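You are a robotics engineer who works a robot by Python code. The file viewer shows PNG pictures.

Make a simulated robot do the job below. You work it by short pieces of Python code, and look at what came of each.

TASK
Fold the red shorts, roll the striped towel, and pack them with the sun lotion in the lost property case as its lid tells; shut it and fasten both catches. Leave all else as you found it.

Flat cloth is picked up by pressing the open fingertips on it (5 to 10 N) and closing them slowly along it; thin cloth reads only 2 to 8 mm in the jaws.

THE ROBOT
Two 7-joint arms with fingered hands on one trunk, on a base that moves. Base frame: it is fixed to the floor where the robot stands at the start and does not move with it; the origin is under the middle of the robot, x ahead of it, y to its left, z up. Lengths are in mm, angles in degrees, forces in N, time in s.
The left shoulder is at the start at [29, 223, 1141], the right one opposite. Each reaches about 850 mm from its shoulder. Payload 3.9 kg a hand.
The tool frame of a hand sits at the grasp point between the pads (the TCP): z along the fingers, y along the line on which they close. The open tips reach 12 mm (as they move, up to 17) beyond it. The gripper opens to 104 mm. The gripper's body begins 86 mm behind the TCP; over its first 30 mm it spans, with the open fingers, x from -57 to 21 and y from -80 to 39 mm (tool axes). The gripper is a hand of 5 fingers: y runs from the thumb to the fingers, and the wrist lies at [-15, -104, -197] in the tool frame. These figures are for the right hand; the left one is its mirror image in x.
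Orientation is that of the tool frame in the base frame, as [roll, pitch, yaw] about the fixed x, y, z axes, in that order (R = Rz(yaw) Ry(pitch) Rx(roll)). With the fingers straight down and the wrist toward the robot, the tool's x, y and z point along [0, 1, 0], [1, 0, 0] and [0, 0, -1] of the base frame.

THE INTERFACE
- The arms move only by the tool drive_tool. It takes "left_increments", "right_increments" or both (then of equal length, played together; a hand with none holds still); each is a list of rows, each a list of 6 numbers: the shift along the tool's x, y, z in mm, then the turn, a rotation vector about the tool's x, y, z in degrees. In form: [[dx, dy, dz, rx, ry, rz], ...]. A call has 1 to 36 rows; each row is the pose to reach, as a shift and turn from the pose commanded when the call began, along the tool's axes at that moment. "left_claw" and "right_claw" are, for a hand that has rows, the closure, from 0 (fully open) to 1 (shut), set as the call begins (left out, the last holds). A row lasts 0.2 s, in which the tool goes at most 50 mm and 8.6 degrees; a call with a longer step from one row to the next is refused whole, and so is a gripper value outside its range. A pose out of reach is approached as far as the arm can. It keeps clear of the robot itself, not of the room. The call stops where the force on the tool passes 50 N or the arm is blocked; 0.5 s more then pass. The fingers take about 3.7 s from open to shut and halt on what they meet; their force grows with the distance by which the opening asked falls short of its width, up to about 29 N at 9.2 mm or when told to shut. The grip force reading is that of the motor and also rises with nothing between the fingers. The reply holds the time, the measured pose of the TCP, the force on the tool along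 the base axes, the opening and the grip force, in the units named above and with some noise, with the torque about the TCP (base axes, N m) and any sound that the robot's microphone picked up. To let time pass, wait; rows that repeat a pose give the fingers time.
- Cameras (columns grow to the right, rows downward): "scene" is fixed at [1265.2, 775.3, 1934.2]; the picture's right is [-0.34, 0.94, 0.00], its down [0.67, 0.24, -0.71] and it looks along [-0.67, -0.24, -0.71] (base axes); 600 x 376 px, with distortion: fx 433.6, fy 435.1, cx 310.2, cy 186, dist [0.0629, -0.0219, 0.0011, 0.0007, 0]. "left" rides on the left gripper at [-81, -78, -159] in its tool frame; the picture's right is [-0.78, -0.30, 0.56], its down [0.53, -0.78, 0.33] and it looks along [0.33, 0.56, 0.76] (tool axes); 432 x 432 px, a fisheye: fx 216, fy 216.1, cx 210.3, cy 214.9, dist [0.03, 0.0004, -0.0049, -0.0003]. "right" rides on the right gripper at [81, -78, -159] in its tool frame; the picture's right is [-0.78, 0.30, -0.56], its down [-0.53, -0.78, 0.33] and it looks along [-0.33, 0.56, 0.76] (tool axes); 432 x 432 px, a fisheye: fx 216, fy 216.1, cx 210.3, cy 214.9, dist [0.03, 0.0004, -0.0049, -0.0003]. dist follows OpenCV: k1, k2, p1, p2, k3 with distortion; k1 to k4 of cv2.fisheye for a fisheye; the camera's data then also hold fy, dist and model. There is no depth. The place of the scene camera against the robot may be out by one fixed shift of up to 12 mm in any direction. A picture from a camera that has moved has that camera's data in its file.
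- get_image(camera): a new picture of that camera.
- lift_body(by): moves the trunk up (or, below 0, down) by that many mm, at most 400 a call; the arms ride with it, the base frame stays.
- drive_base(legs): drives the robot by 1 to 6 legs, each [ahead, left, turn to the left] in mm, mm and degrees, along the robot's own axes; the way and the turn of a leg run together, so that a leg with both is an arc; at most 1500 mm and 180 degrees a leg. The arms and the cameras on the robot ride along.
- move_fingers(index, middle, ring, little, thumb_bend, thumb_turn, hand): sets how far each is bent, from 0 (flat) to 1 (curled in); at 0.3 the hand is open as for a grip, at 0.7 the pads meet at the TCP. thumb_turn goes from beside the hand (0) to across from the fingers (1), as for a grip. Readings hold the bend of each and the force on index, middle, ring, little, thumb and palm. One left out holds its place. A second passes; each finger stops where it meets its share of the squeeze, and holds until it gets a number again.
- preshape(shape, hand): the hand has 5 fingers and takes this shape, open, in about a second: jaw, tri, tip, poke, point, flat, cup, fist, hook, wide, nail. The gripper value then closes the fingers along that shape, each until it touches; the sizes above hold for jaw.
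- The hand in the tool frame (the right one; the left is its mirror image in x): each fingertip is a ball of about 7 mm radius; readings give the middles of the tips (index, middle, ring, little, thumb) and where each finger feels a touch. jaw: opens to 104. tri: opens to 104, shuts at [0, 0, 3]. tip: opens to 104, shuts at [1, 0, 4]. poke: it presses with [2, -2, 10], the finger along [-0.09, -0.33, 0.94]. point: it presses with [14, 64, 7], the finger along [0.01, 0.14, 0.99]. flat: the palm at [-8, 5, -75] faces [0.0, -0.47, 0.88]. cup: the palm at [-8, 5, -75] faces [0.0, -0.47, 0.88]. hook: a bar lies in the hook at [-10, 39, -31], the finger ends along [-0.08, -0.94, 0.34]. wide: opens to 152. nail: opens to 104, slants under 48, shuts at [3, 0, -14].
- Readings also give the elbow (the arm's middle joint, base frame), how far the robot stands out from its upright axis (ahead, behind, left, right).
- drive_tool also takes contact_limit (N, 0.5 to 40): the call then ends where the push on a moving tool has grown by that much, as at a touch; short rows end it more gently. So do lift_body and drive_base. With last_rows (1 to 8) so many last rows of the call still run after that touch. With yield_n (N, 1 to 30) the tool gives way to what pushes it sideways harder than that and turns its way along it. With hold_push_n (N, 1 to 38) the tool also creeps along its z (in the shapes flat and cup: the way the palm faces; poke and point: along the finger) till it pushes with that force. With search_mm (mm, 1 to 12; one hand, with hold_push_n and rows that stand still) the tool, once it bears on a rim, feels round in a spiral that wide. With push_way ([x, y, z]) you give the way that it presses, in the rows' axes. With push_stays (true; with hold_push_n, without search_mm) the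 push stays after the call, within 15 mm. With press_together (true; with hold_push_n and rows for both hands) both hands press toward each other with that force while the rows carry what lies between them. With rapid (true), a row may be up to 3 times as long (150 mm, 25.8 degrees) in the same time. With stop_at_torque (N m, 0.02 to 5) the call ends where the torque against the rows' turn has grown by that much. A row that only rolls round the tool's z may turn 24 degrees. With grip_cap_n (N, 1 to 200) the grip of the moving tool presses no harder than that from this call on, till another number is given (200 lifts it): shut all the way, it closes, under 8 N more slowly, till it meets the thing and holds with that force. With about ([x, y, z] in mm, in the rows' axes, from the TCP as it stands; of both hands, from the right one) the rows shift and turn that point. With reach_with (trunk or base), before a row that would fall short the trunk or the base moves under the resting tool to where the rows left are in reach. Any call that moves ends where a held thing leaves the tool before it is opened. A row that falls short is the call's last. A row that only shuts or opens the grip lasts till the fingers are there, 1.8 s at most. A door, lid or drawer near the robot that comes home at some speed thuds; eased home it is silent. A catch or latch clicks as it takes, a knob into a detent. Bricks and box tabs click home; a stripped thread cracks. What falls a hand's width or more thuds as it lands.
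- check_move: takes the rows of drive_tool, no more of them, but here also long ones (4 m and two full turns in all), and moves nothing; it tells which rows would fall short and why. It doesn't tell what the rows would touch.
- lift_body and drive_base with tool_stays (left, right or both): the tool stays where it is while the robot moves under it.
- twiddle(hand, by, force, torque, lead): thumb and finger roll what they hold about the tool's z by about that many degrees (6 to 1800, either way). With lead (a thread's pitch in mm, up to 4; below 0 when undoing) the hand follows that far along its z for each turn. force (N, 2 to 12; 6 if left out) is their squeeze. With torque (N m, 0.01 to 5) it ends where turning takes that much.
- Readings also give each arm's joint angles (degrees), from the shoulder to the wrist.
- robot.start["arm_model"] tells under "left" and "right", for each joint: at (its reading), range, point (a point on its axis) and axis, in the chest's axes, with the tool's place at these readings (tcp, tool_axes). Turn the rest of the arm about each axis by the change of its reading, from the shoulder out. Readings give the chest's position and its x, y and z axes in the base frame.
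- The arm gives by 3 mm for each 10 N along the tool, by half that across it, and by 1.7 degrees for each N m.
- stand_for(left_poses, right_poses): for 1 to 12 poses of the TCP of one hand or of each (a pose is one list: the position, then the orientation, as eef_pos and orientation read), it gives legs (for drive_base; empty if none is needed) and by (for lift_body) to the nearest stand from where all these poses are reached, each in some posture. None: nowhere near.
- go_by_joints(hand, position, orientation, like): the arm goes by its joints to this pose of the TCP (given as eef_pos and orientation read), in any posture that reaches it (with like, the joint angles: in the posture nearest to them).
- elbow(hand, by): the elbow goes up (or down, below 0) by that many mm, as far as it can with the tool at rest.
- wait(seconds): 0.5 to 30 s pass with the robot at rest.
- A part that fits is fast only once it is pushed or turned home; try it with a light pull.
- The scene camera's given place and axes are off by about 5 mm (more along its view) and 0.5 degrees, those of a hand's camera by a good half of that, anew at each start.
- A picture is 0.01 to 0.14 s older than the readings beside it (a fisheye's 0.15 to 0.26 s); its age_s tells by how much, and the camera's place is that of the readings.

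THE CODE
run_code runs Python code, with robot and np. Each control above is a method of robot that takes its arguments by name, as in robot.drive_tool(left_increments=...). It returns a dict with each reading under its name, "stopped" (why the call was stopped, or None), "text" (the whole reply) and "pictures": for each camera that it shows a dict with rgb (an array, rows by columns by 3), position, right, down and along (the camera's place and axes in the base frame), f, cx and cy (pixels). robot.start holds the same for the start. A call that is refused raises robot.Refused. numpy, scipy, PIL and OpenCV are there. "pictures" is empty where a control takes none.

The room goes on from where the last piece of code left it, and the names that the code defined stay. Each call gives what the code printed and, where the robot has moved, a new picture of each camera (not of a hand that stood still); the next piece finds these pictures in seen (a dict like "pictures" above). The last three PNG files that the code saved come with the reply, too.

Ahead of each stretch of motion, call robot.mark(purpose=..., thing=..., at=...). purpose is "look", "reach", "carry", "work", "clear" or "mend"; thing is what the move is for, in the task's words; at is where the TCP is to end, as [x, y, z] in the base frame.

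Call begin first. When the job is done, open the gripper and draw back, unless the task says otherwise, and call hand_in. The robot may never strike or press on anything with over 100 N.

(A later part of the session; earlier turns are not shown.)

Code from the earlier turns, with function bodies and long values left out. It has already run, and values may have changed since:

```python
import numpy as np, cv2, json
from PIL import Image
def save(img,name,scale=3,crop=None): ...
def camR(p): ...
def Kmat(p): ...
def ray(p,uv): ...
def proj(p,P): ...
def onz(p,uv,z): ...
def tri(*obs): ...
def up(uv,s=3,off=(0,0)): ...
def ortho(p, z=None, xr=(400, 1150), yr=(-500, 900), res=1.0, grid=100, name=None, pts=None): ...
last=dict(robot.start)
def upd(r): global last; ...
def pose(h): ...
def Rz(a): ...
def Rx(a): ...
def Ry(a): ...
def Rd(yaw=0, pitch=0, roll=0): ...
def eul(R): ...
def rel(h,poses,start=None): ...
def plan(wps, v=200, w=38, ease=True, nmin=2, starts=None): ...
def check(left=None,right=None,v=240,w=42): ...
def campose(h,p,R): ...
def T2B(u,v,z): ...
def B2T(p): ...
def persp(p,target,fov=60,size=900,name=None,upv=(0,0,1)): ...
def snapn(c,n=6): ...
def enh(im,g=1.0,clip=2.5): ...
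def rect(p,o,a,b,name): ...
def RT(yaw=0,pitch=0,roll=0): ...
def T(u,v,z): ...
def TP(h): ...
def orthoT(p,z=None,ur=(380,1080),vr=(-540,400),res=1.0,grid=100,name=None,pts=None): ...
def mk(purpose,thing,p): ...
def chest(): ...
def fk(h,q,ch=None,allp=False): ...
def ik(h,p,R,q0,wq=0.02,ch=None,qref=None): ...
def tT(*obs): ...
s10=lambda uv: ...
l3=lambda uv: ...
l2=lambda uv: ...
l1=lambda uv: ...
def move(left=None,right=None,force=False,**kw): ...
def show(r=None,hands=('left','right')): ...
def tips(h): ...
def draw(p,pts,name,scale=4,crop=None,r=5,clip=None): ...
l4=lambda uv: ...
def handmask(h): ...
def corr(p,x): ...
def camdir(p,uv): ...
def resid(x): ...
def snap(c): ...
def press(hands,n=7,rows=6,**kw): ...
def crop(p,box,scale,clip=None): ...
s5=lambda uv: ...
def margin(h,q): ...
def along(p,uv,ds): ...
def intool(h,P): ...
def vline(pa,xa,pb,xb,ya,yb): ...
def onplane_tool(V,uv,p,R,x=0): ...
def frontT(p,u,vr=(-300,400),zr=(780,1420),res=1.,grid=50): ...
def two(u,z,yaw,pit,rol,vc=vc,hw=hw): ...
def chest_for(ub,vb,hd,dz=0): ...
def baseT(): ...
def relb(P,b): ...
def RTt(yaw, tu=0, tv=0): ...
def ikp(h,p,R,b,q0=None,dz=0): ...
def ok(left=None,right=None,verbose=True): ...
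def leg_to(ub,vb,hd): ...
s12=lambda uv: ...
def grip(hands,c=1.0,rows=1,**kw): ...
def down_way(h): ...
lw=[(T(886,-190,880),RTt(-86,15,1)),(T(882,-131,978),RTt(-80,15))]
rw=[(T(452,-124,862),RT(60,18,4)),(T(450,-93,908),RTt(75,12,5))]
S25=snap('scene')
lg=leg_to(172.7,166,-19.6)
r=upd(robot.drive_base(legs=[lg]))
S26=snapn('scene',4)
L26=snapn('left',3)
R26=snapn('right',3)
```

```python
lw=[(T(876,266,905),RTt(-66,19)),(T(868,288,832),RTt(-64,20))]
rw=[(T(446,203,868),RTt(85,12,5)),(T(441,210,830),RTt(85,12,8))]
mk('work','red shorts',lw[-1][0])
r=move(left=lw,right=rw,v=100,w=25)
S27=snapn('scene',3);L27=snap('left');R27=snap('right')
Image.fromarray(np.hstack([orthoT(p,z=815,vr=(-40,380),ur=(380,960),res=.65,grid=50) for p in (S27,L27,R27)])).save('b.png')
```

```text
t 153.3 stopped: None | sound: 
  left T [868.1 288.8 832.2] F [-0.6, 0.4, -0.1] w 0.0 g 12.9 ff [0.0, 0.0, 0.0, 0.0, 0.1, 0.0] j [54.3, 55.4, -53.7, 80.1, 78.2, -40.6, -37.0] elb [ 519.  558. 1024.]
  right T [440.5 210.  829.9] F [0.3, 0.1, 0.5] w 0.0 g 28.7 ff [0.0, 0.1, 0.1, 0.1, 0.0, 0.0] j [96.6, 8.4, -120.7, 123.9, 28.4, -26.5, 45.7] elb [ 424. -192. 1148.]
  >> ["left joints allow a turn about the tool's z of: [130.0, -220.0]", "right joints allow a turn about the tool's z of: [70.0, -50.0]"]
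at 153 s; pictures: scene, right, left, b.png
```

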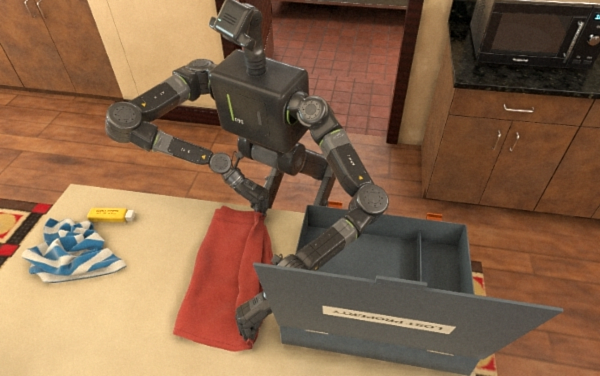

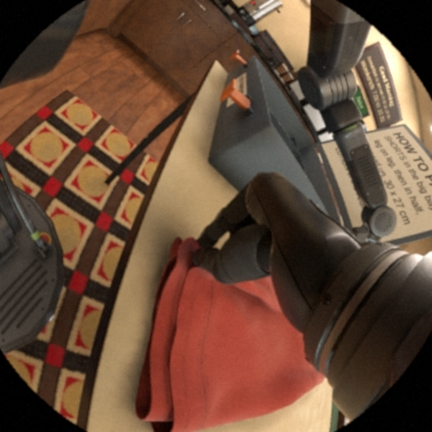

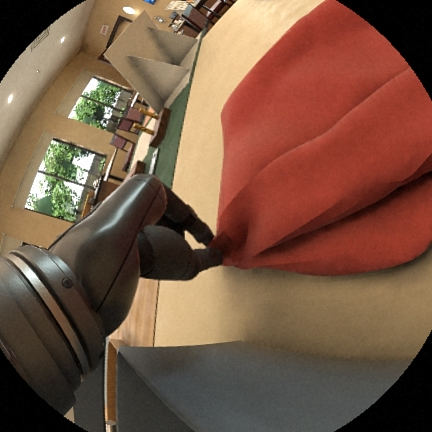

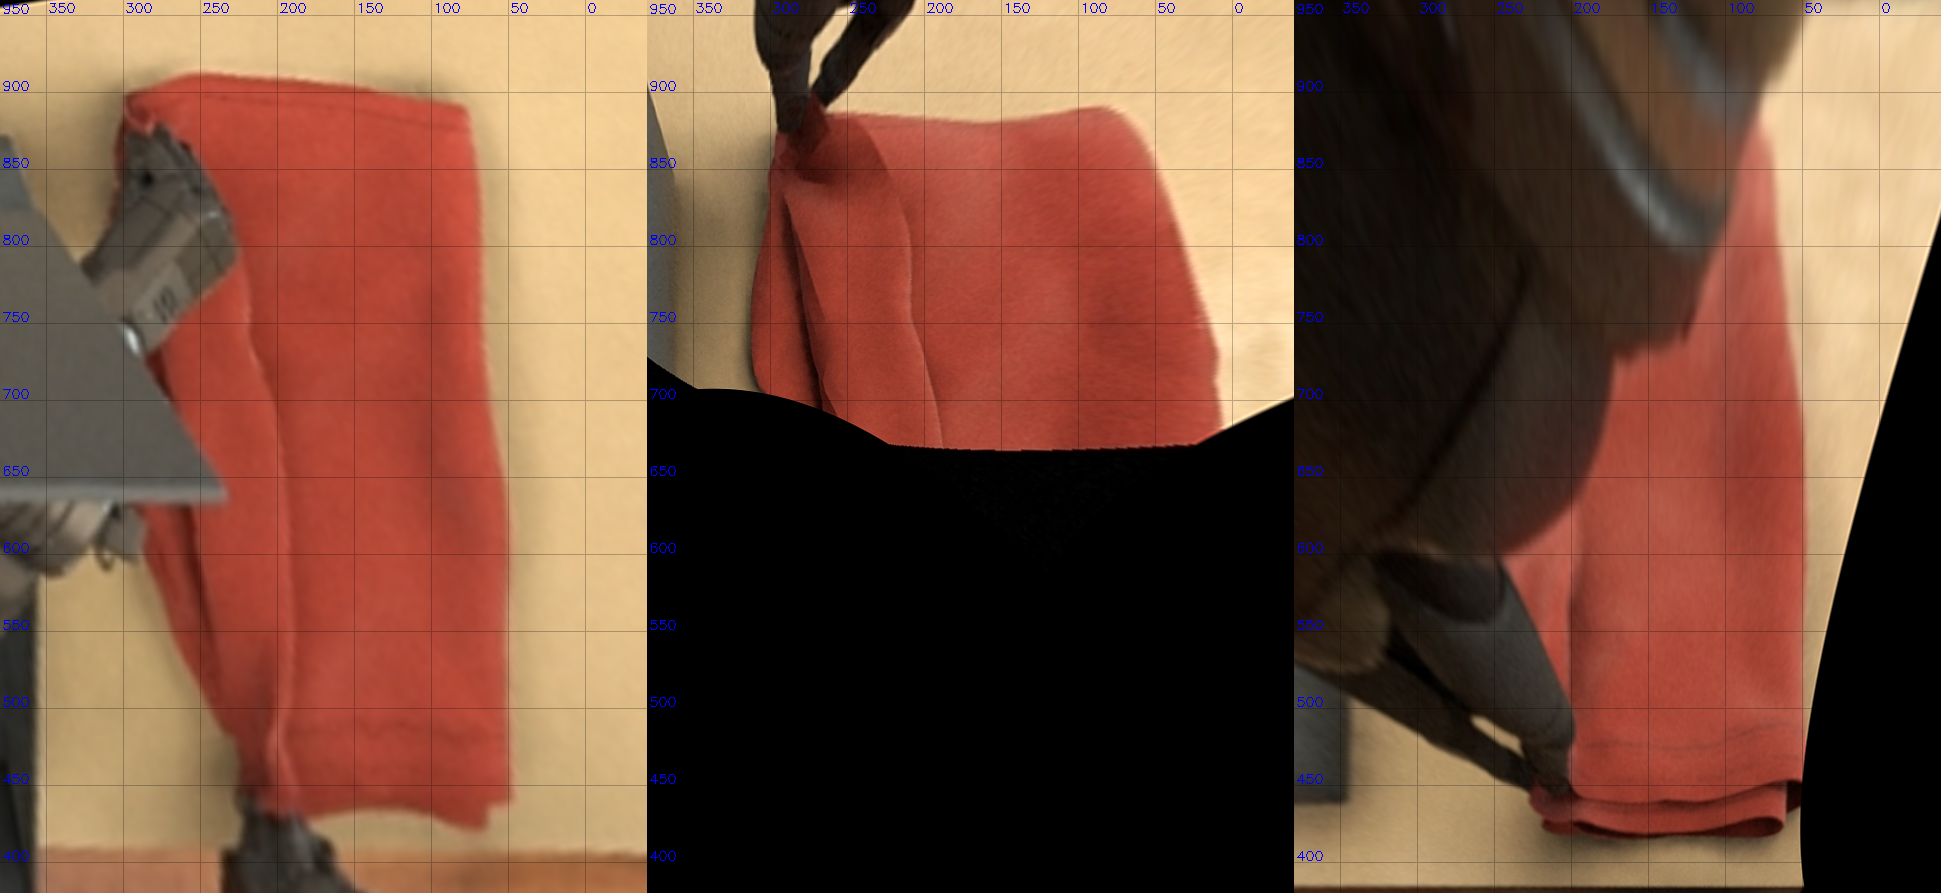

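```python
mk('clear','red shorts',pose('left')[0])
pl_,Rl_=pose('left');pr_,Rr_=pose('right')
r=move(left=[(pl_+T(0,0,3),Rl_)],right=[(pr_+T(0,0,3),Rr_)],lc=0.45,rc=0.45,nmin=7,ease=False)
S28=snapn('scene',3);L28=snap('left');R28=snap('right')
Image.fromarray(np.hstack([orthoT(p,z=815,vr=(-40,380),ur=(380,960),res=.65,grid=50) for p in (S28,L28,R28)])).save('b.png')
```

```text
t 155.7 stopped: None | sound: 
  left T [867.7 288.6 834.5] F [0.0, -0.4, 0.1] w 57.0 g 0.0 ff [0.1, 0.0, 0.0, 0.0, 0.0, 0.0] j [54.4, 55.5, -53.7, 80.4, 78.1, -40.9, -36.8] elb [ 519.  559. 1025.]
  right T [441.1 210.2 832.6] F [0.1, 0.0, 0.1] w 57.9 g 0.1 ff [0.1, 0.0, 0.1, 0.0, 0.0, 0.0] j [97.2, 8.3, -120.6, 124.0, 29.0, -26.3, 45.8] elb [ 424. -191. 1151.]
  >> ["left joints allow a turn about the tool's z of: [130.0, -220.0]", "right joints allow a turn about the tool's z of: [70.0, -50.0]"]
at 156 s; pictures: scene, right, left, b.png
```

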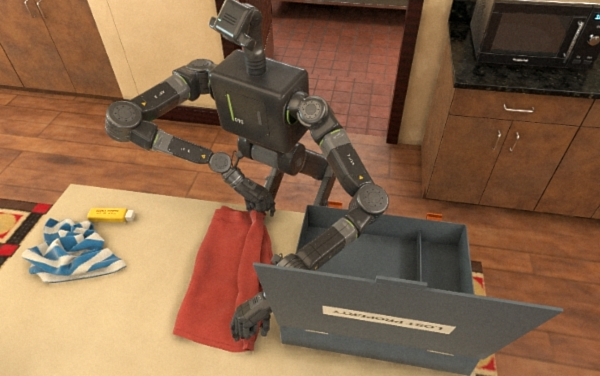

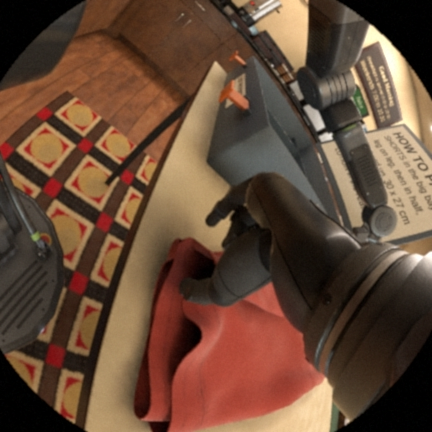

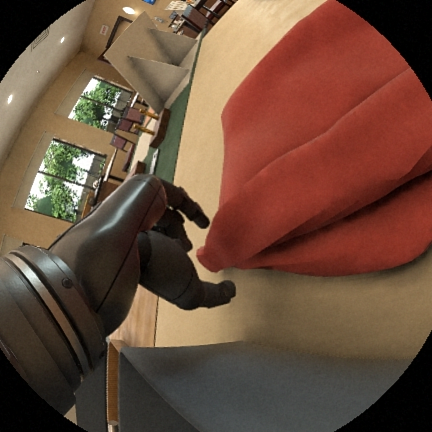

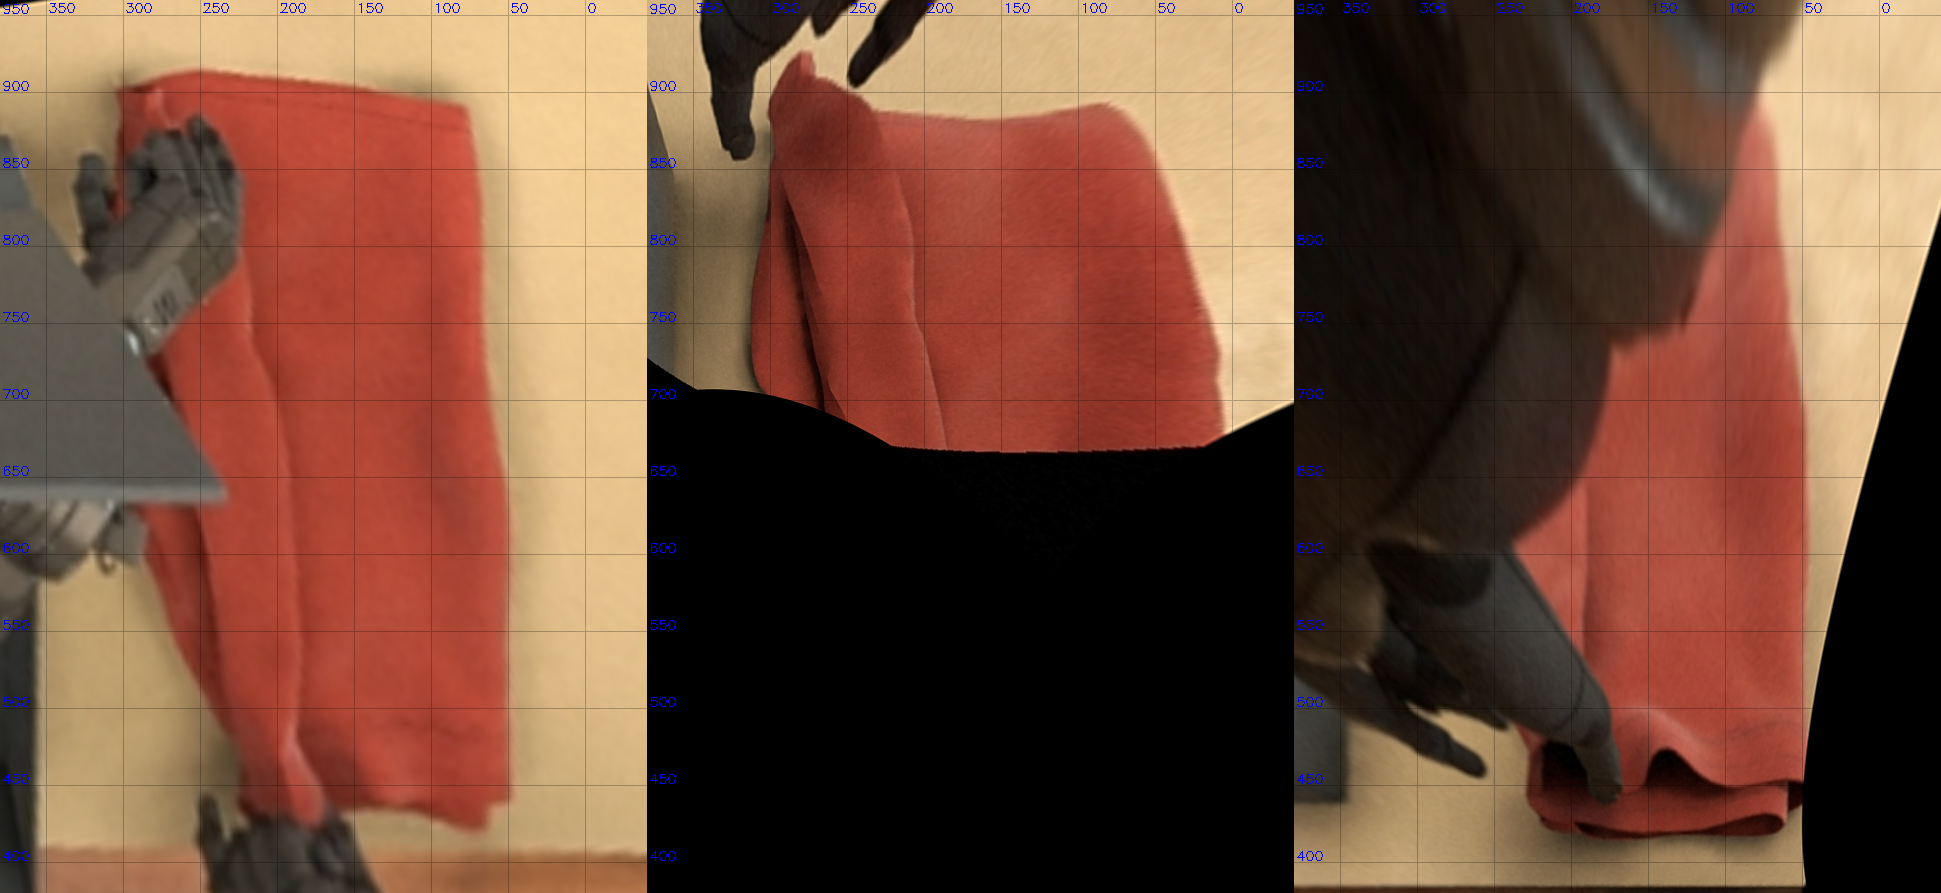

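```python
lw=[(T(866,286,885),RTt(-64,18)),(T(800,255,925),RTt(-70,10)),(T(700,215,905),RTt(-78,3))]
rw=[(T(441,216,875),RTt(85,12,8)),(T(445,170,930),RTt(78,12,5)),(T(470,60,950),RTt(65,10,3))]
mk('mend','red shorts',lw[-1][0])
r=move(left=lw,right=rw,v=160)
S29=snapn('scene',4);L29=snapn('left',3);R29=snapn('right',3)
Image.fromarray(np.hstack([orthoT(p,z=820,vr=(-40,380),ur=(380,960),res=.65,grid=50) for p in (S29,L29,R29)])).save('b.png')
save(S29['rgb'],'a.png',6,(160,190,300,370))
```

```text
t 158.4 stopped: None | sound: 
  left T [699.9 214.3 905.7] F [0.1, -0.1, 0.0] w 57.0 g 0.0 ff [0.1, 0.0, 0.0, 0.0, 0.0, 0.0] j [61.2, 59.5, -55.3, 106.9, 85.5, -63.0, -19.0] elb [ 520.  572. 1055.]
  right T [469.6  60.  950.7] F [-0.2, -0.2, -0.5] w 57.9 g 0.0 ff [0.0, 0.0, 0.0, 0.0, 0.1, 0.1] j [132.1, 30.0, -132.9, 135.6, 56.6, -13.0, 42.3] elb [ 299. -274. 1312.]
  >> ["left joints allow a turn about the tool's z of: [160.0, -170.0]", "right joints allow a turn about the tool's z of: [20.0, -10.0]"]
at 158 s; pictures: scene, right, left, b.png, a.png
```

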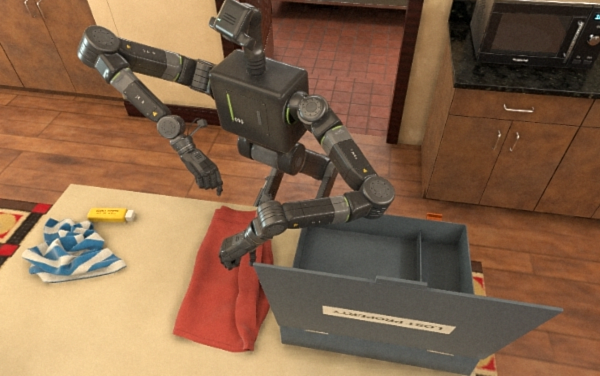

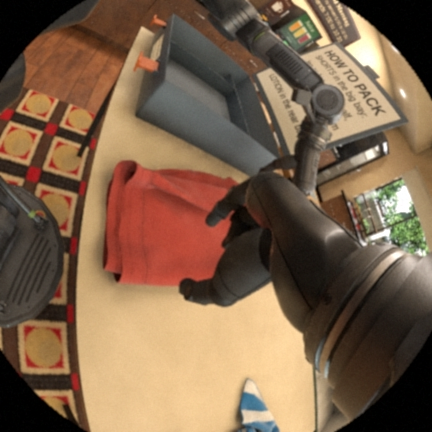

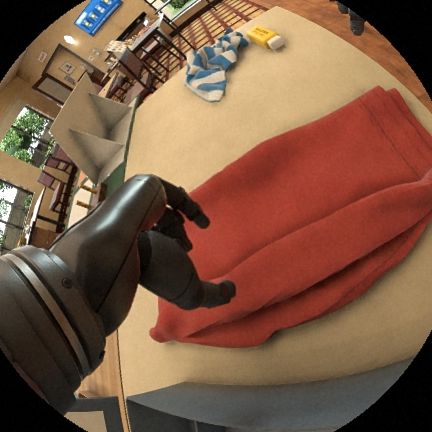

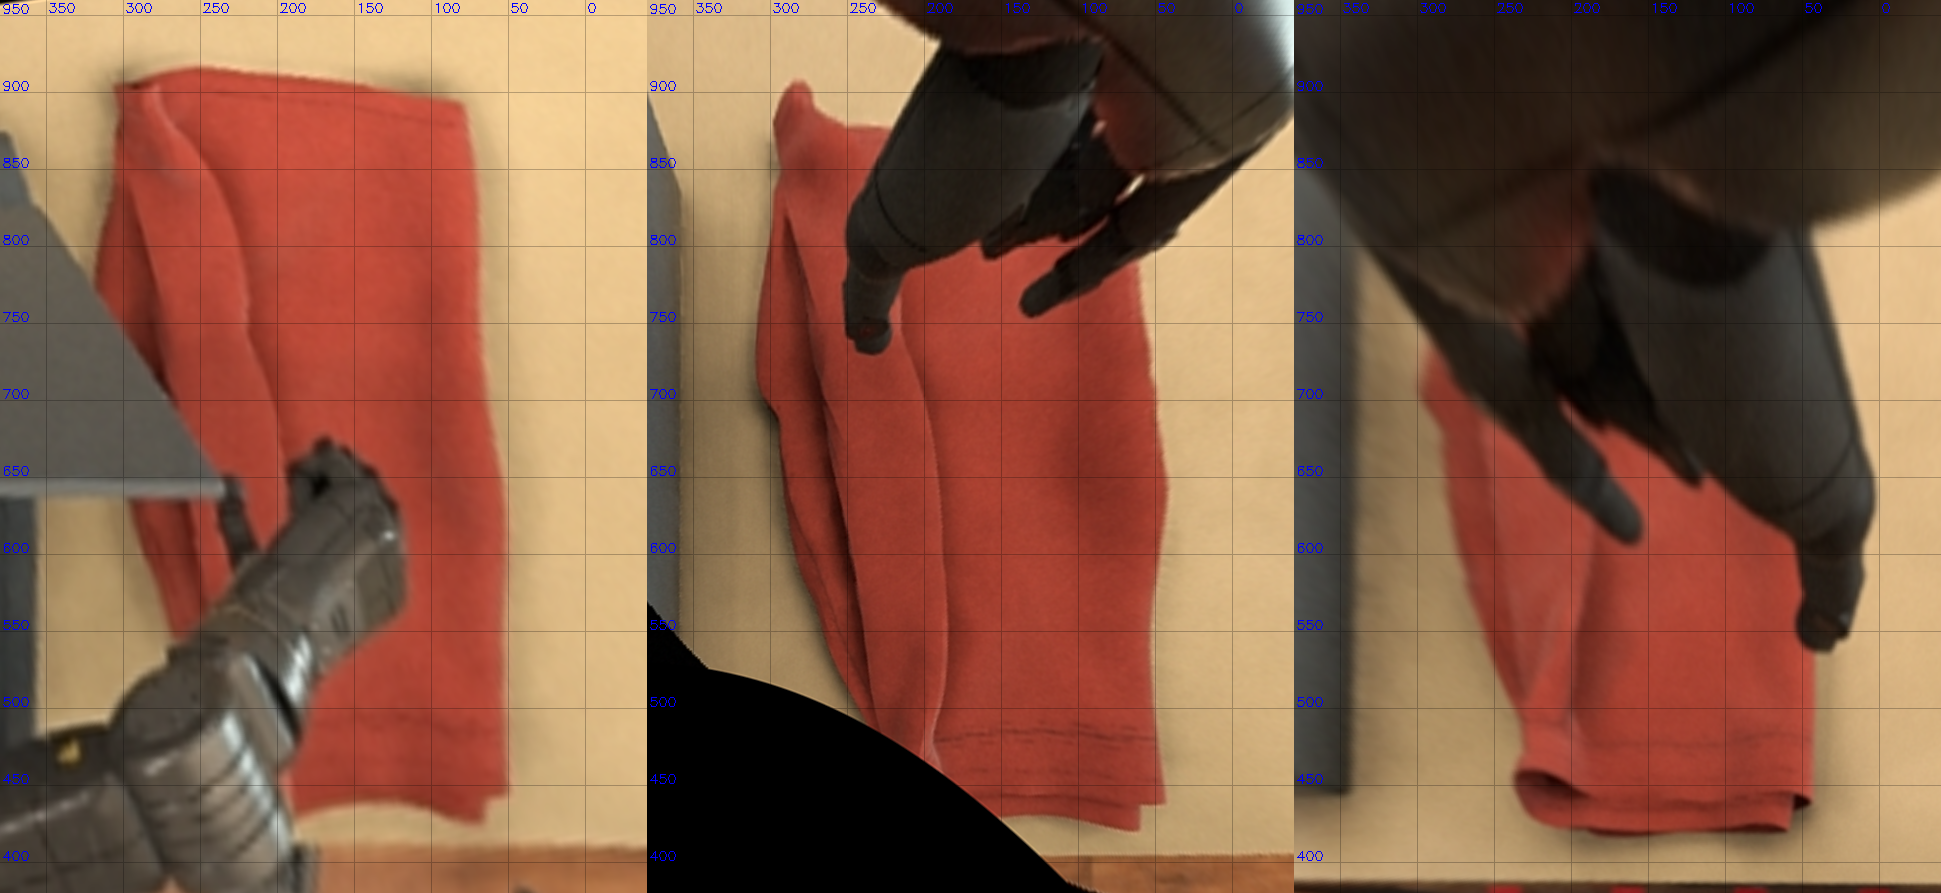

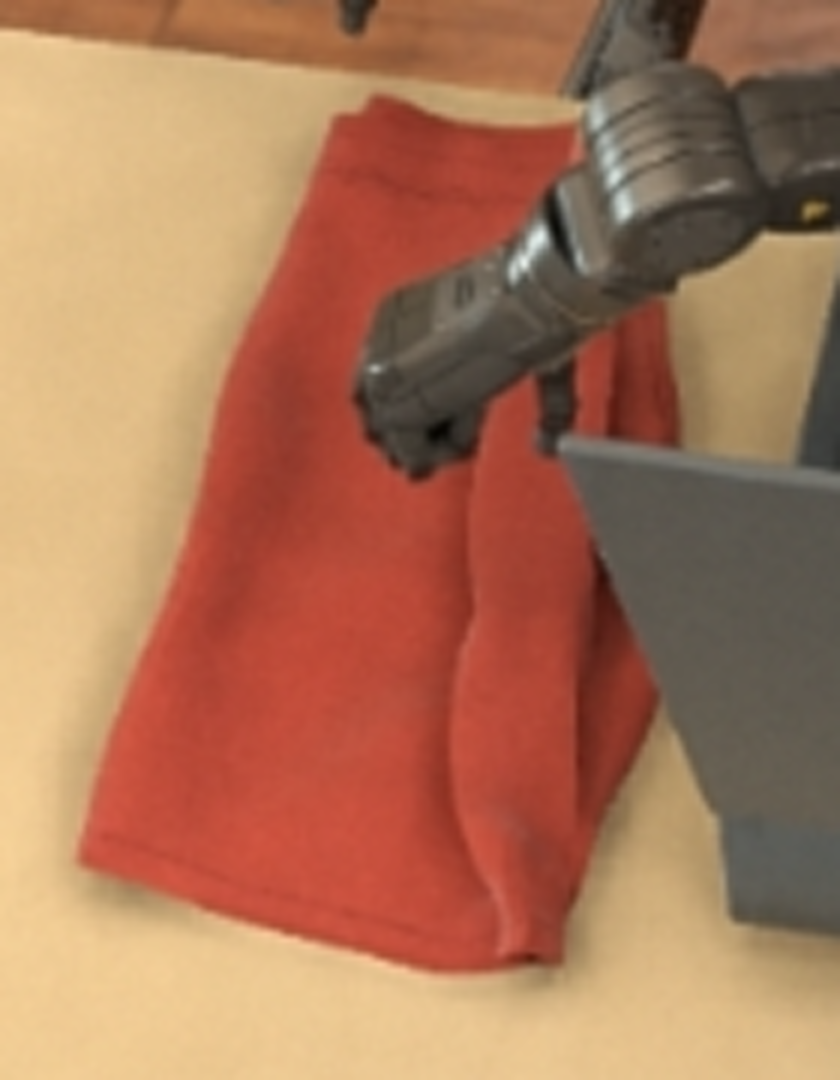

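```python
Rs_=RTt(-85,0,8)
mk('mend','red shorts',T(690,211,822))
r=move(left=[(T(690,211,842),Rs_)],lc=0.68,v=120)
r=move(left=[(T(690,211,812),Rs_)],v=15,ease=False,contact_limit=1.5)
L30=snap('left'); V=persp(L30,pose('left')[0],50,900); draw(V,tips('left')[[0,4]],'a.png',1,clip=3); 
print([B2T(t).round(1) for t in tips('left')[[0,4]]])
```

```text
t 159.8 stopped: None | sound: 
  left T [690.9 210.4 842. ] F [-0.2, -0.2, 0.0] w 30.3 g 0.1 ff [0.1, 0.1, 0.1, 0.0, 0.1, 0.0] j [61.4, 53.4, -62.0, 100.7, 83.1, -67.5, -25.2] elb [ 536.  544. 1037.]
  >> ["left joints allow a turn about the tool's z of: [160.0, -170.0]"]
t 162.4 stopped: stopped in row 10 (left hand): the force on the tool changed by as much as was asked; the commanded pose now lies on the row's line, as far along as the tool got | sound: 
  left T [690.2 211.6 819.5] F [0.0, -0.1, 1.1] w 32.7 g 0.1 ff [0.0, 0.0, 0.1, 0.0, 0.0, 0.0] j [59.0, 53.1, -62.6, 99.7, 81.7, -65.0, -26.4] elb [ 532.  544. 1028.]
  >> ["left joints allow a turn about the tool's z of: [150.0, -170.0]", "stopped in row 10 (left hand): the force on the tool changed by as much as was asked; the commanded pose now lies on the row's line, as far along as the tool got"]
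[array([692.2, 189.1, 812.7]), array([688.6, 237.1, 819.4])]
at 162 s; pictures: scene, left, a.png
```

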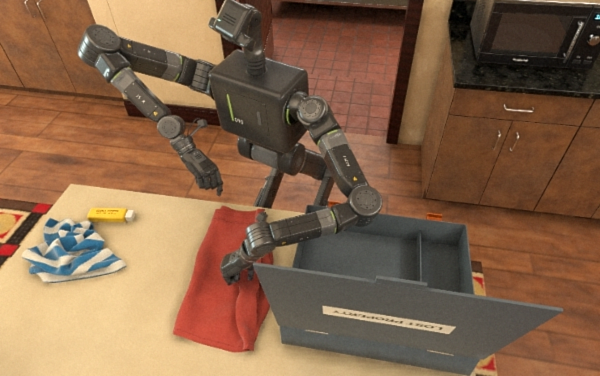

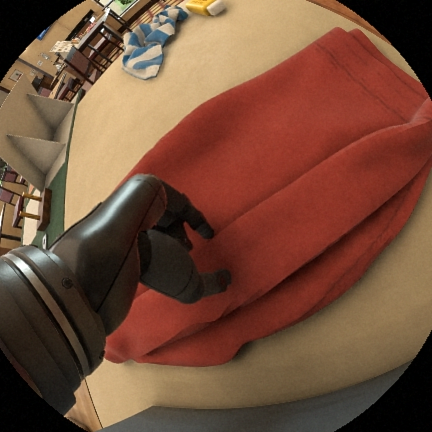

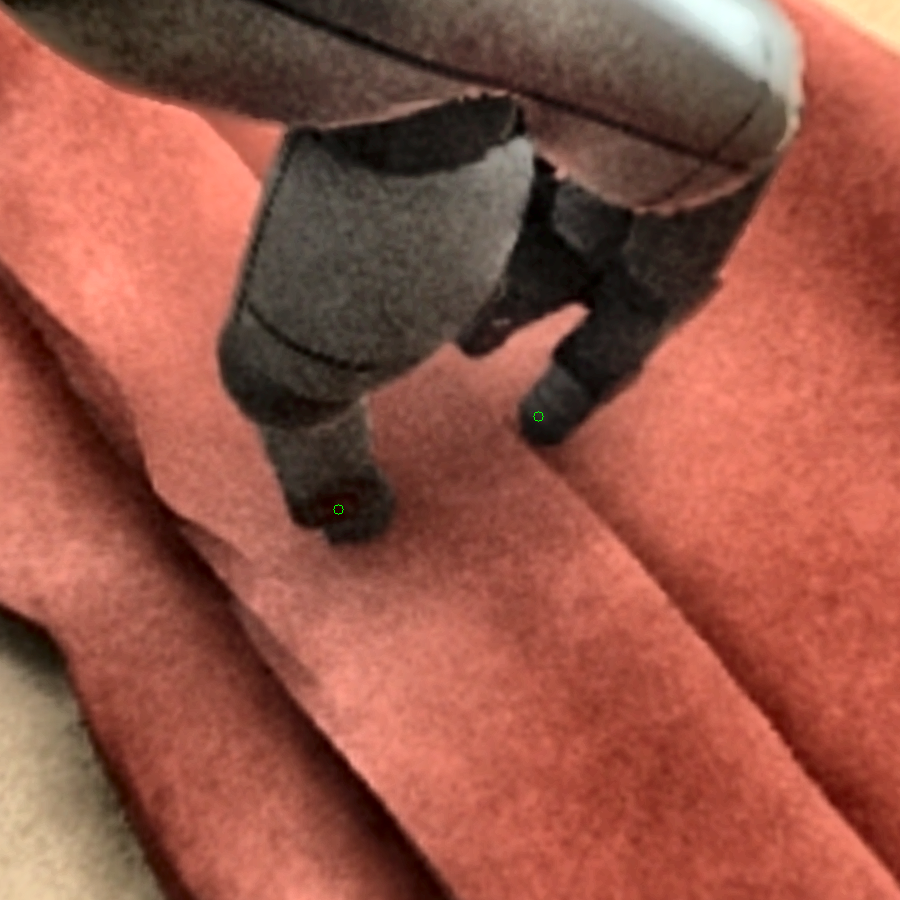

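```python
p,R=pose('left')
mk('mend','red shorts',T(690,240,858))
r=move(left=[(p+np.array([0,0,2.]),R)],lc=1.0,nmin=2,ease=False,hold=5)
r=move(left=[(T(690,238,858),RTt(-85,0,6))],v=80)
L31=snap('left'); V=persp(L31,pose('left')[0],70,900); draw(V,tips('left')[[0,4]],'a.png',1,clip=3); 
```

```text
t 164.3 stopped: None | sound: 
  left T [690.2 211.8 821.2] F [0.2, 0.5, 0.3] w 0.0 g 29.1 ff [0.0, 0.0, 0.0, 0.0, 0.0, 0.0] j [59.1, 53.1, -62.5, 99.8, 81.8, -65.3, -26.3] elb [ 533.  544. 1029.]
  >> ["left joints allow a turn about the tool's z of: [150.0, -170.0]"]
t 165.9 stopped: None | sound: 
  left T [689.5 238.1 858.2] F [-0.1, 0.0, -0.4] w 0.0 g 28.9 ff [0.0, 0.0, 0.0, 0.0, 0.0, 0.0] j [60.0, 58.7, -59.0, 103.1, 87.5, -67.1, -29.0] elb [ 521.  569. 1047.]
  >> ["left joints allow a turn about the tool's z of: [160.0, -170.0]"]
at 166 s; pictures: scene, left, a.png
```

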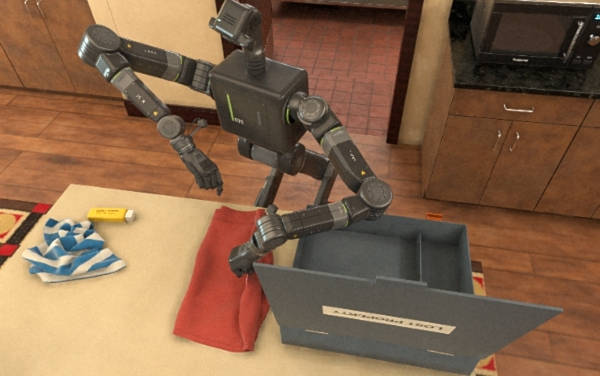

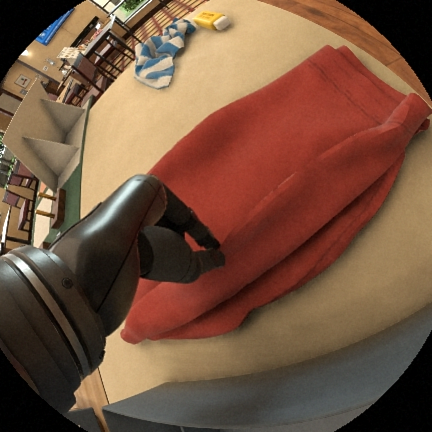

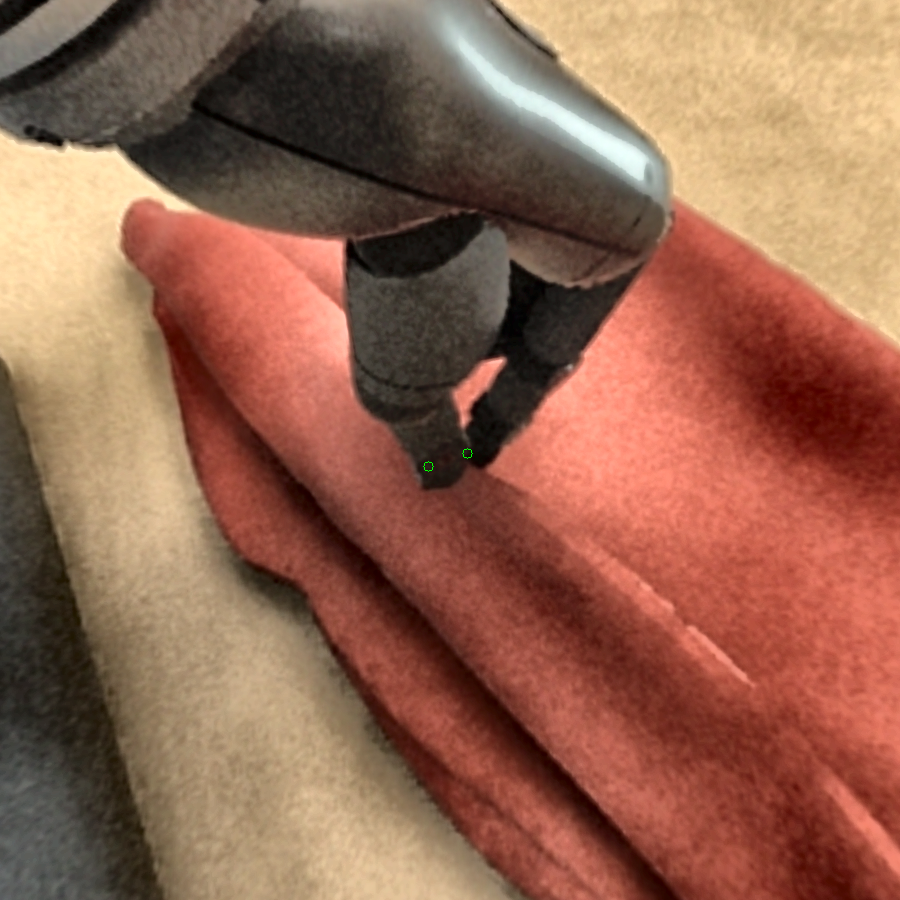

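```python
Re=RTt(-58,0,12)
mk('mend','red shorts',T(692,304,824))
r=move(left=[(T(690,278,858),RTt(-70,0,9)),(T(692,304,826),Re)],v=80)
r=move(left=[(T(692,305,829),Re)],lc=0.62,nmin=5,ease=False)
mk('clear','red shorts',T(660,250,940))
r=move(left=[(T(692,306,870),Re),(T(640,250,940),RTt(-50,5,5))],v=160)
S32=snapn('scene',4);L32=snapn('left',3);R32=snapn('right',3)
Image.fromarray(np.hstack([orthoT(p,z=815,vr=(-40,380),ur=(380,960),res=.65,grid=50) for p in (S32,L32,R32)])).save('b.png')
save(S32['rgb'],'a.png',6,(160,190,300,370))
```

```text
t 168.2 stopped: None | sound: 
  left T [691.3 303.9 826.2] F [-0.3, -0.7, 0.1] w 0.0 g 29.0 ff [0.0, 0.0, 0.1, 0.0, 0.0, 0.0] j [53.3, 68.3, -60.4, 112.7, 66.3, -61.1, 2.9] elb [ 484.  611. 1059.]
  >> ["left joints allow a turn about the tool's z of: [180.0, -150.0]"]
t 171.3 stopped: None | sound: 
  left T [692.3 304.2 828.1] F [0.4, 0.1, 0.0] w 40.2 g 0.0 ff [0.0, 0.0, 0.1, 0.0, 0.0, 0.1] j [53.5, 68.3, -60.2, 112.6, 66.6, -61.3, 2.7] elb [ 484.  611. 1060.]
  >> ["left joints allow a turn about the tool's z of: [180.0, -150.0]"]
t 173.1 stopped: None | sound: 
  left T [639.8 249.7 940.8] F [-0.2, 0.3, 0.3] w 40.2 g 0.0 ff [0.1, 0.1, 0.0, 0.0, 0.1, 0.1] j [62.8, 69.0, -54.9, 132.8, 62.2, -72.6, 28.9] elb [ 493.  610. 1082.]
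  >> ["left joints allow a turn about the tool's z of: [210.0, -120.0]"]
at 173 s; pictures: scene, left, b.png, a.png
```

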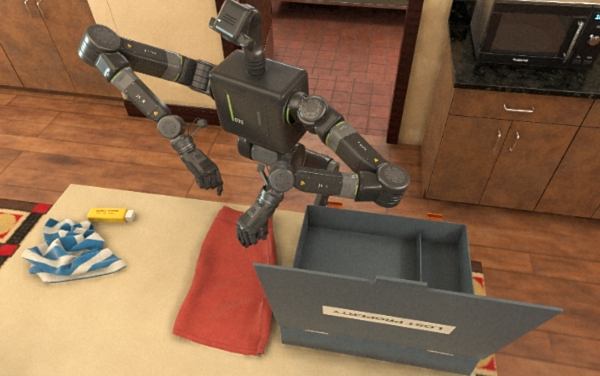

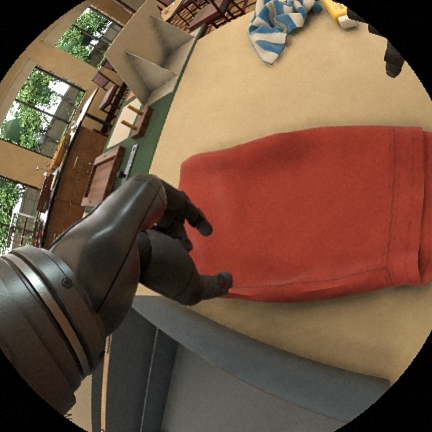

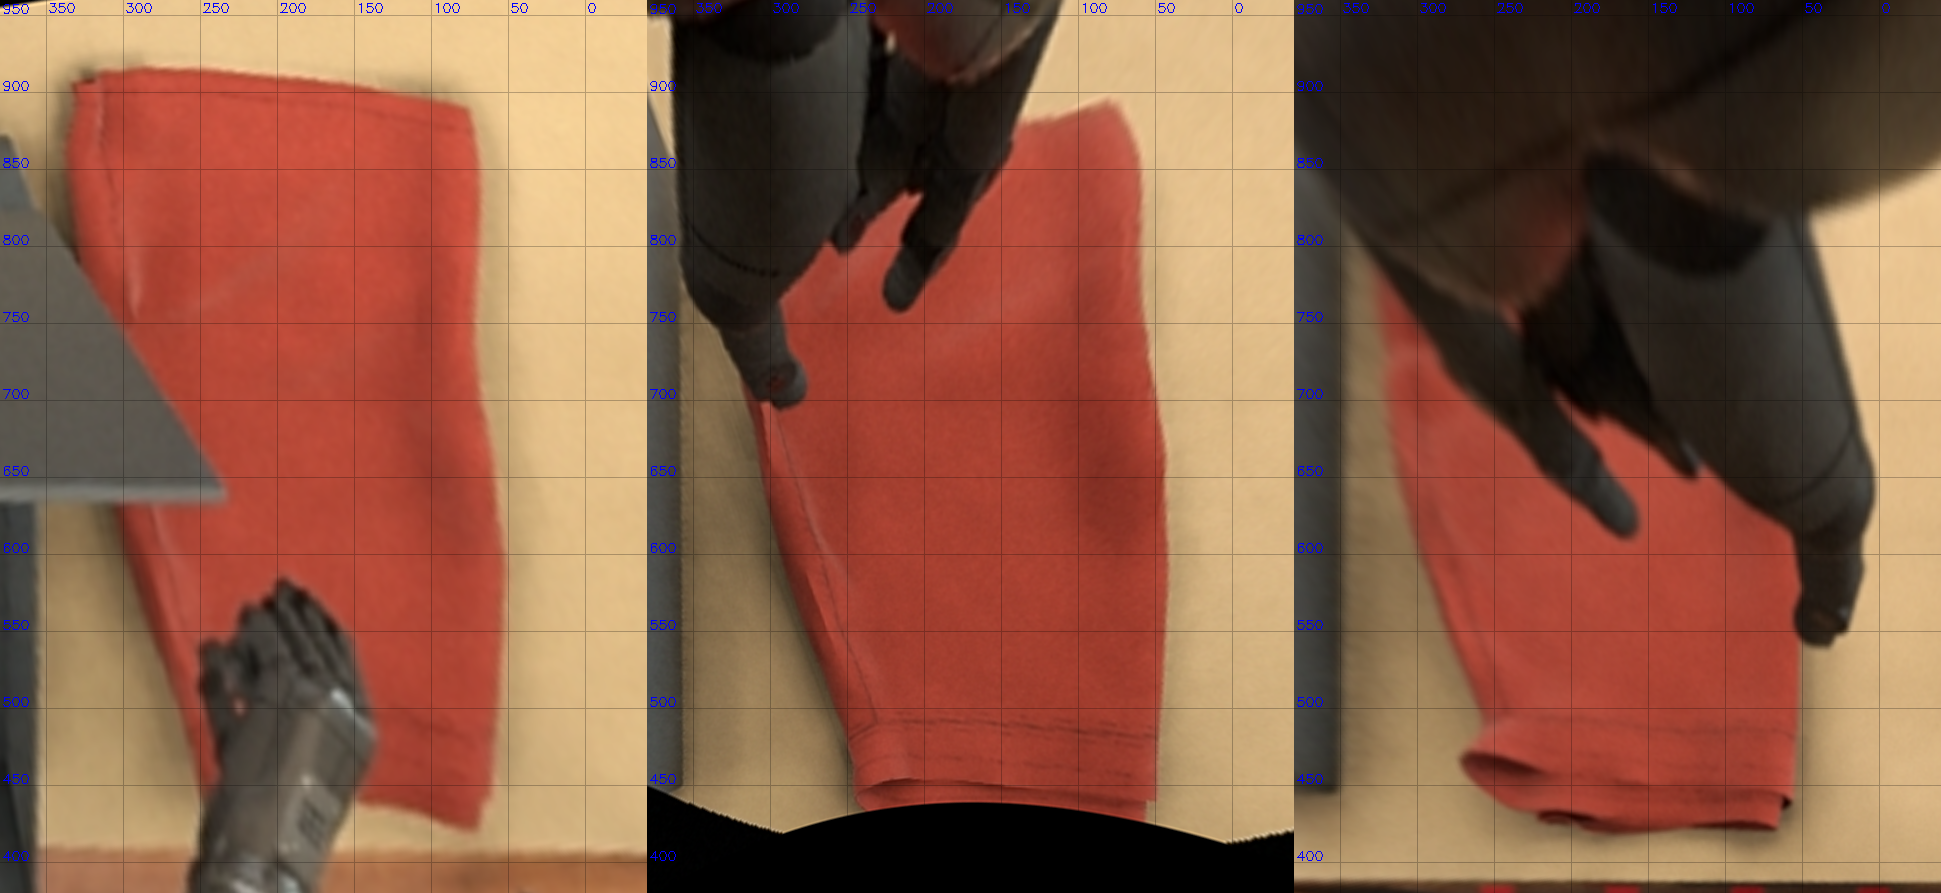

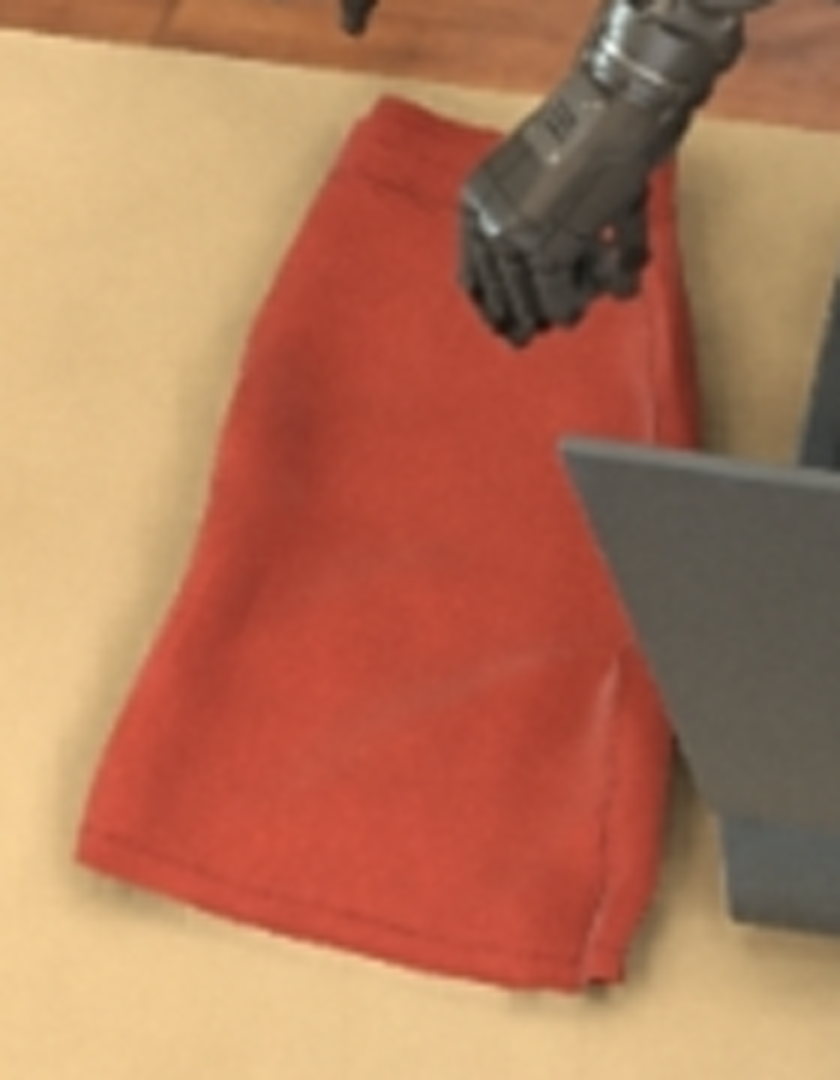

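```python
bb=(150,150,0)
for h,sg,vv in (('left',-1,218),('right',1,67)):
    q=last[h+'_joint angles']
    for p,R in [(T(450,vv,890),RT(45*sg)),(T(450,vv,814),RT(45*sg)),(T(660,vv+10,1020),RT(45*sg,10)),(T(880,vv+25,845),RT(40*sg,22))]:
        q=ikp(h,p,R,bb,q)
lg=leg_to(*bb); print(lg)
mk('reach','red shorts',T(457,218,890))
r=upd(robot.drive_base(legs=[lg])); show(r); print(baseT())
lw=[(T(520,300,940),RTt(-40,3,3)),(T(460,222,885),RT(-45))]; rw=[(T(450,100,930),RT(70,3)),(T(443,66,885),RT(45))]
ok(left=lw,right=rw)
```

```text
left [450. 218. 890.] [ 57.   43.5 -65.3 143.   47.9 -82.3  42.7] 4.5 1.6 elb [230. 438. 996.] wr [ 247.  150. 1089.] wrT [ 397.  300. 1089.]
left [450. 218. 814.] [ 46.   46.  -72.6 139.3  31.1 -72.3  40.8] 0.0 0.0 elb [191. 448. 964.] wr [ 237.  152. 1011.] wrT [ 387.  302. 1011.]
left [ 660.  228. 1020.] [ 72.7  37.2 -51.4 107.8  67.3 -73.5  15.6] 0.0 0.0 elb [ 282.  412. 1054.] wr [ 424.  186. 1196.] wrT [ 574.  336. 1196.]
left [880. 243. 845.] [ 65.2  13.3 -45.5  42.1  77.2 -38.8 -38.9] 0.0 0.0 elb [315. 288. 998.] wr [609. 214. 988.] wrT [759. 364. 988.]
right [450.  67. 890.] [ 125.4   37.8 -138.4  143.    39.5  -38.    83.2] 7.7 2.9 elb [ 264. -409. 1268.] wr [ 255. -165. 1089.] wrT [ 405.  -15. 1089.]
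right [450.  67. 814.] [ 105.1   38.9 -137.5  140.6   17.1  -48.2   89.2] 0.0 0.0 elb [ 290. -414. 1178.] wr [ 237. -167. 1011.] wrT [ 387.  -17. 1011.]
right [ 660.   77. 1020.] [ 115.4   44.4 -107.5  108.4   85.1  -39.    26.1] 0.0 0.0 elb [ 261. -435. 1227.] wr [ 424. -181. 1196.] wrT [ 574.  -31. 1196.]
right [880.  92. 845.] [ 76.1  16.5 -81.3  42.6 105.3 -24.5 -34.2] 0.0 0.0 elb [ 334. -293. 1047.] wr [ 609. -179.  989.] wrT [759. -29. 989.]
[-24.491057649545095, -22.51088883219374, 20.1]
t 174.7 stopped: None | sound: 
  left T [556.9 385.3 940.3] F [-0.1, -0.3, -0.2] w 40.2 g 0.1 ff [0.0, 0.1, 0.0, 0.1, 0.0, 0.0] j [62.8, 69.1, -54.9, 132.7, 62.3, -72.6, 28.7] elb [ 296.  674. 1082.]
  right T [460.9 148.9 950.8] F [0.2, 0.1, -0.1] w 57.9 g 0.2 ff [0.0, 0.0, 0.0, 0.2, 0.0, 0.0] j [133.5, 29.3, -133.7, 135.7, 55.1, -12.1, 44.5] elb [ 412. -220. 1316.]
(np.float64(146.9), np.float64(152.8), 0.0)
6 rows: right hand would fall short: row 5, 6 (row 5: joint 4 at its end (1 is at the shoulder); short by 17.0 mm and 7.0 degrees; the last pose is in reach with the trunk moved by 50.0 mm; with reach_with the robot looks for a place from which the rows are in reach)
at 175 s; pictures: scene, right, left
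```

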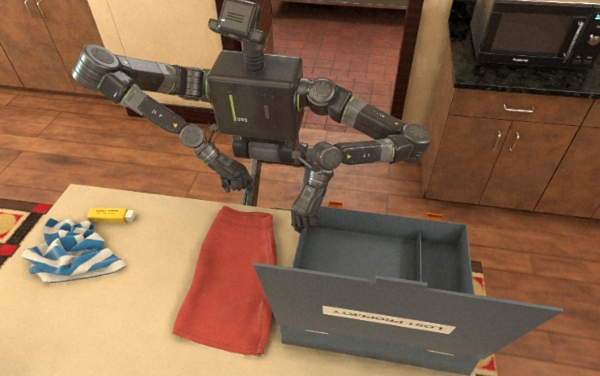

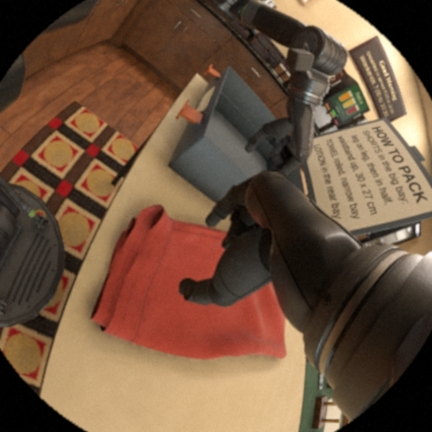

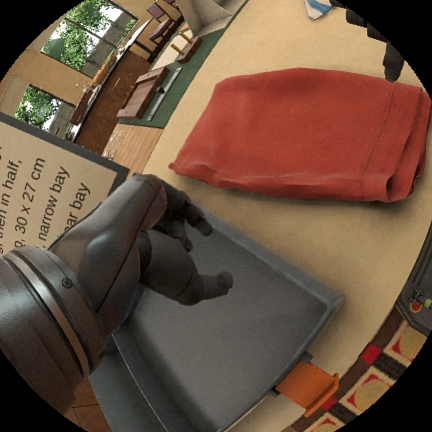

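```python
S33=snapn('scene',6);L33=snapn('left',4);R33=snapn('right',4)
Image.fromarray(np.hstack([orthoT(p,z=808,vr=(20,290),ur=(385,560),res=.3,grid=20) for p in (R33,L33)])).save('b.png')
V=persp(R33,T(440,150,810),55,1000); Image.fromarray(enh(V['rgb'],clip=2)).save('a.png')
orthoT(S33,z=815,vr=(-40,380),ur=(380,960),res=.6,grid=50,name='c.png');
```

```text
at 175 s; pictures: b.png, a.png, c.png
```

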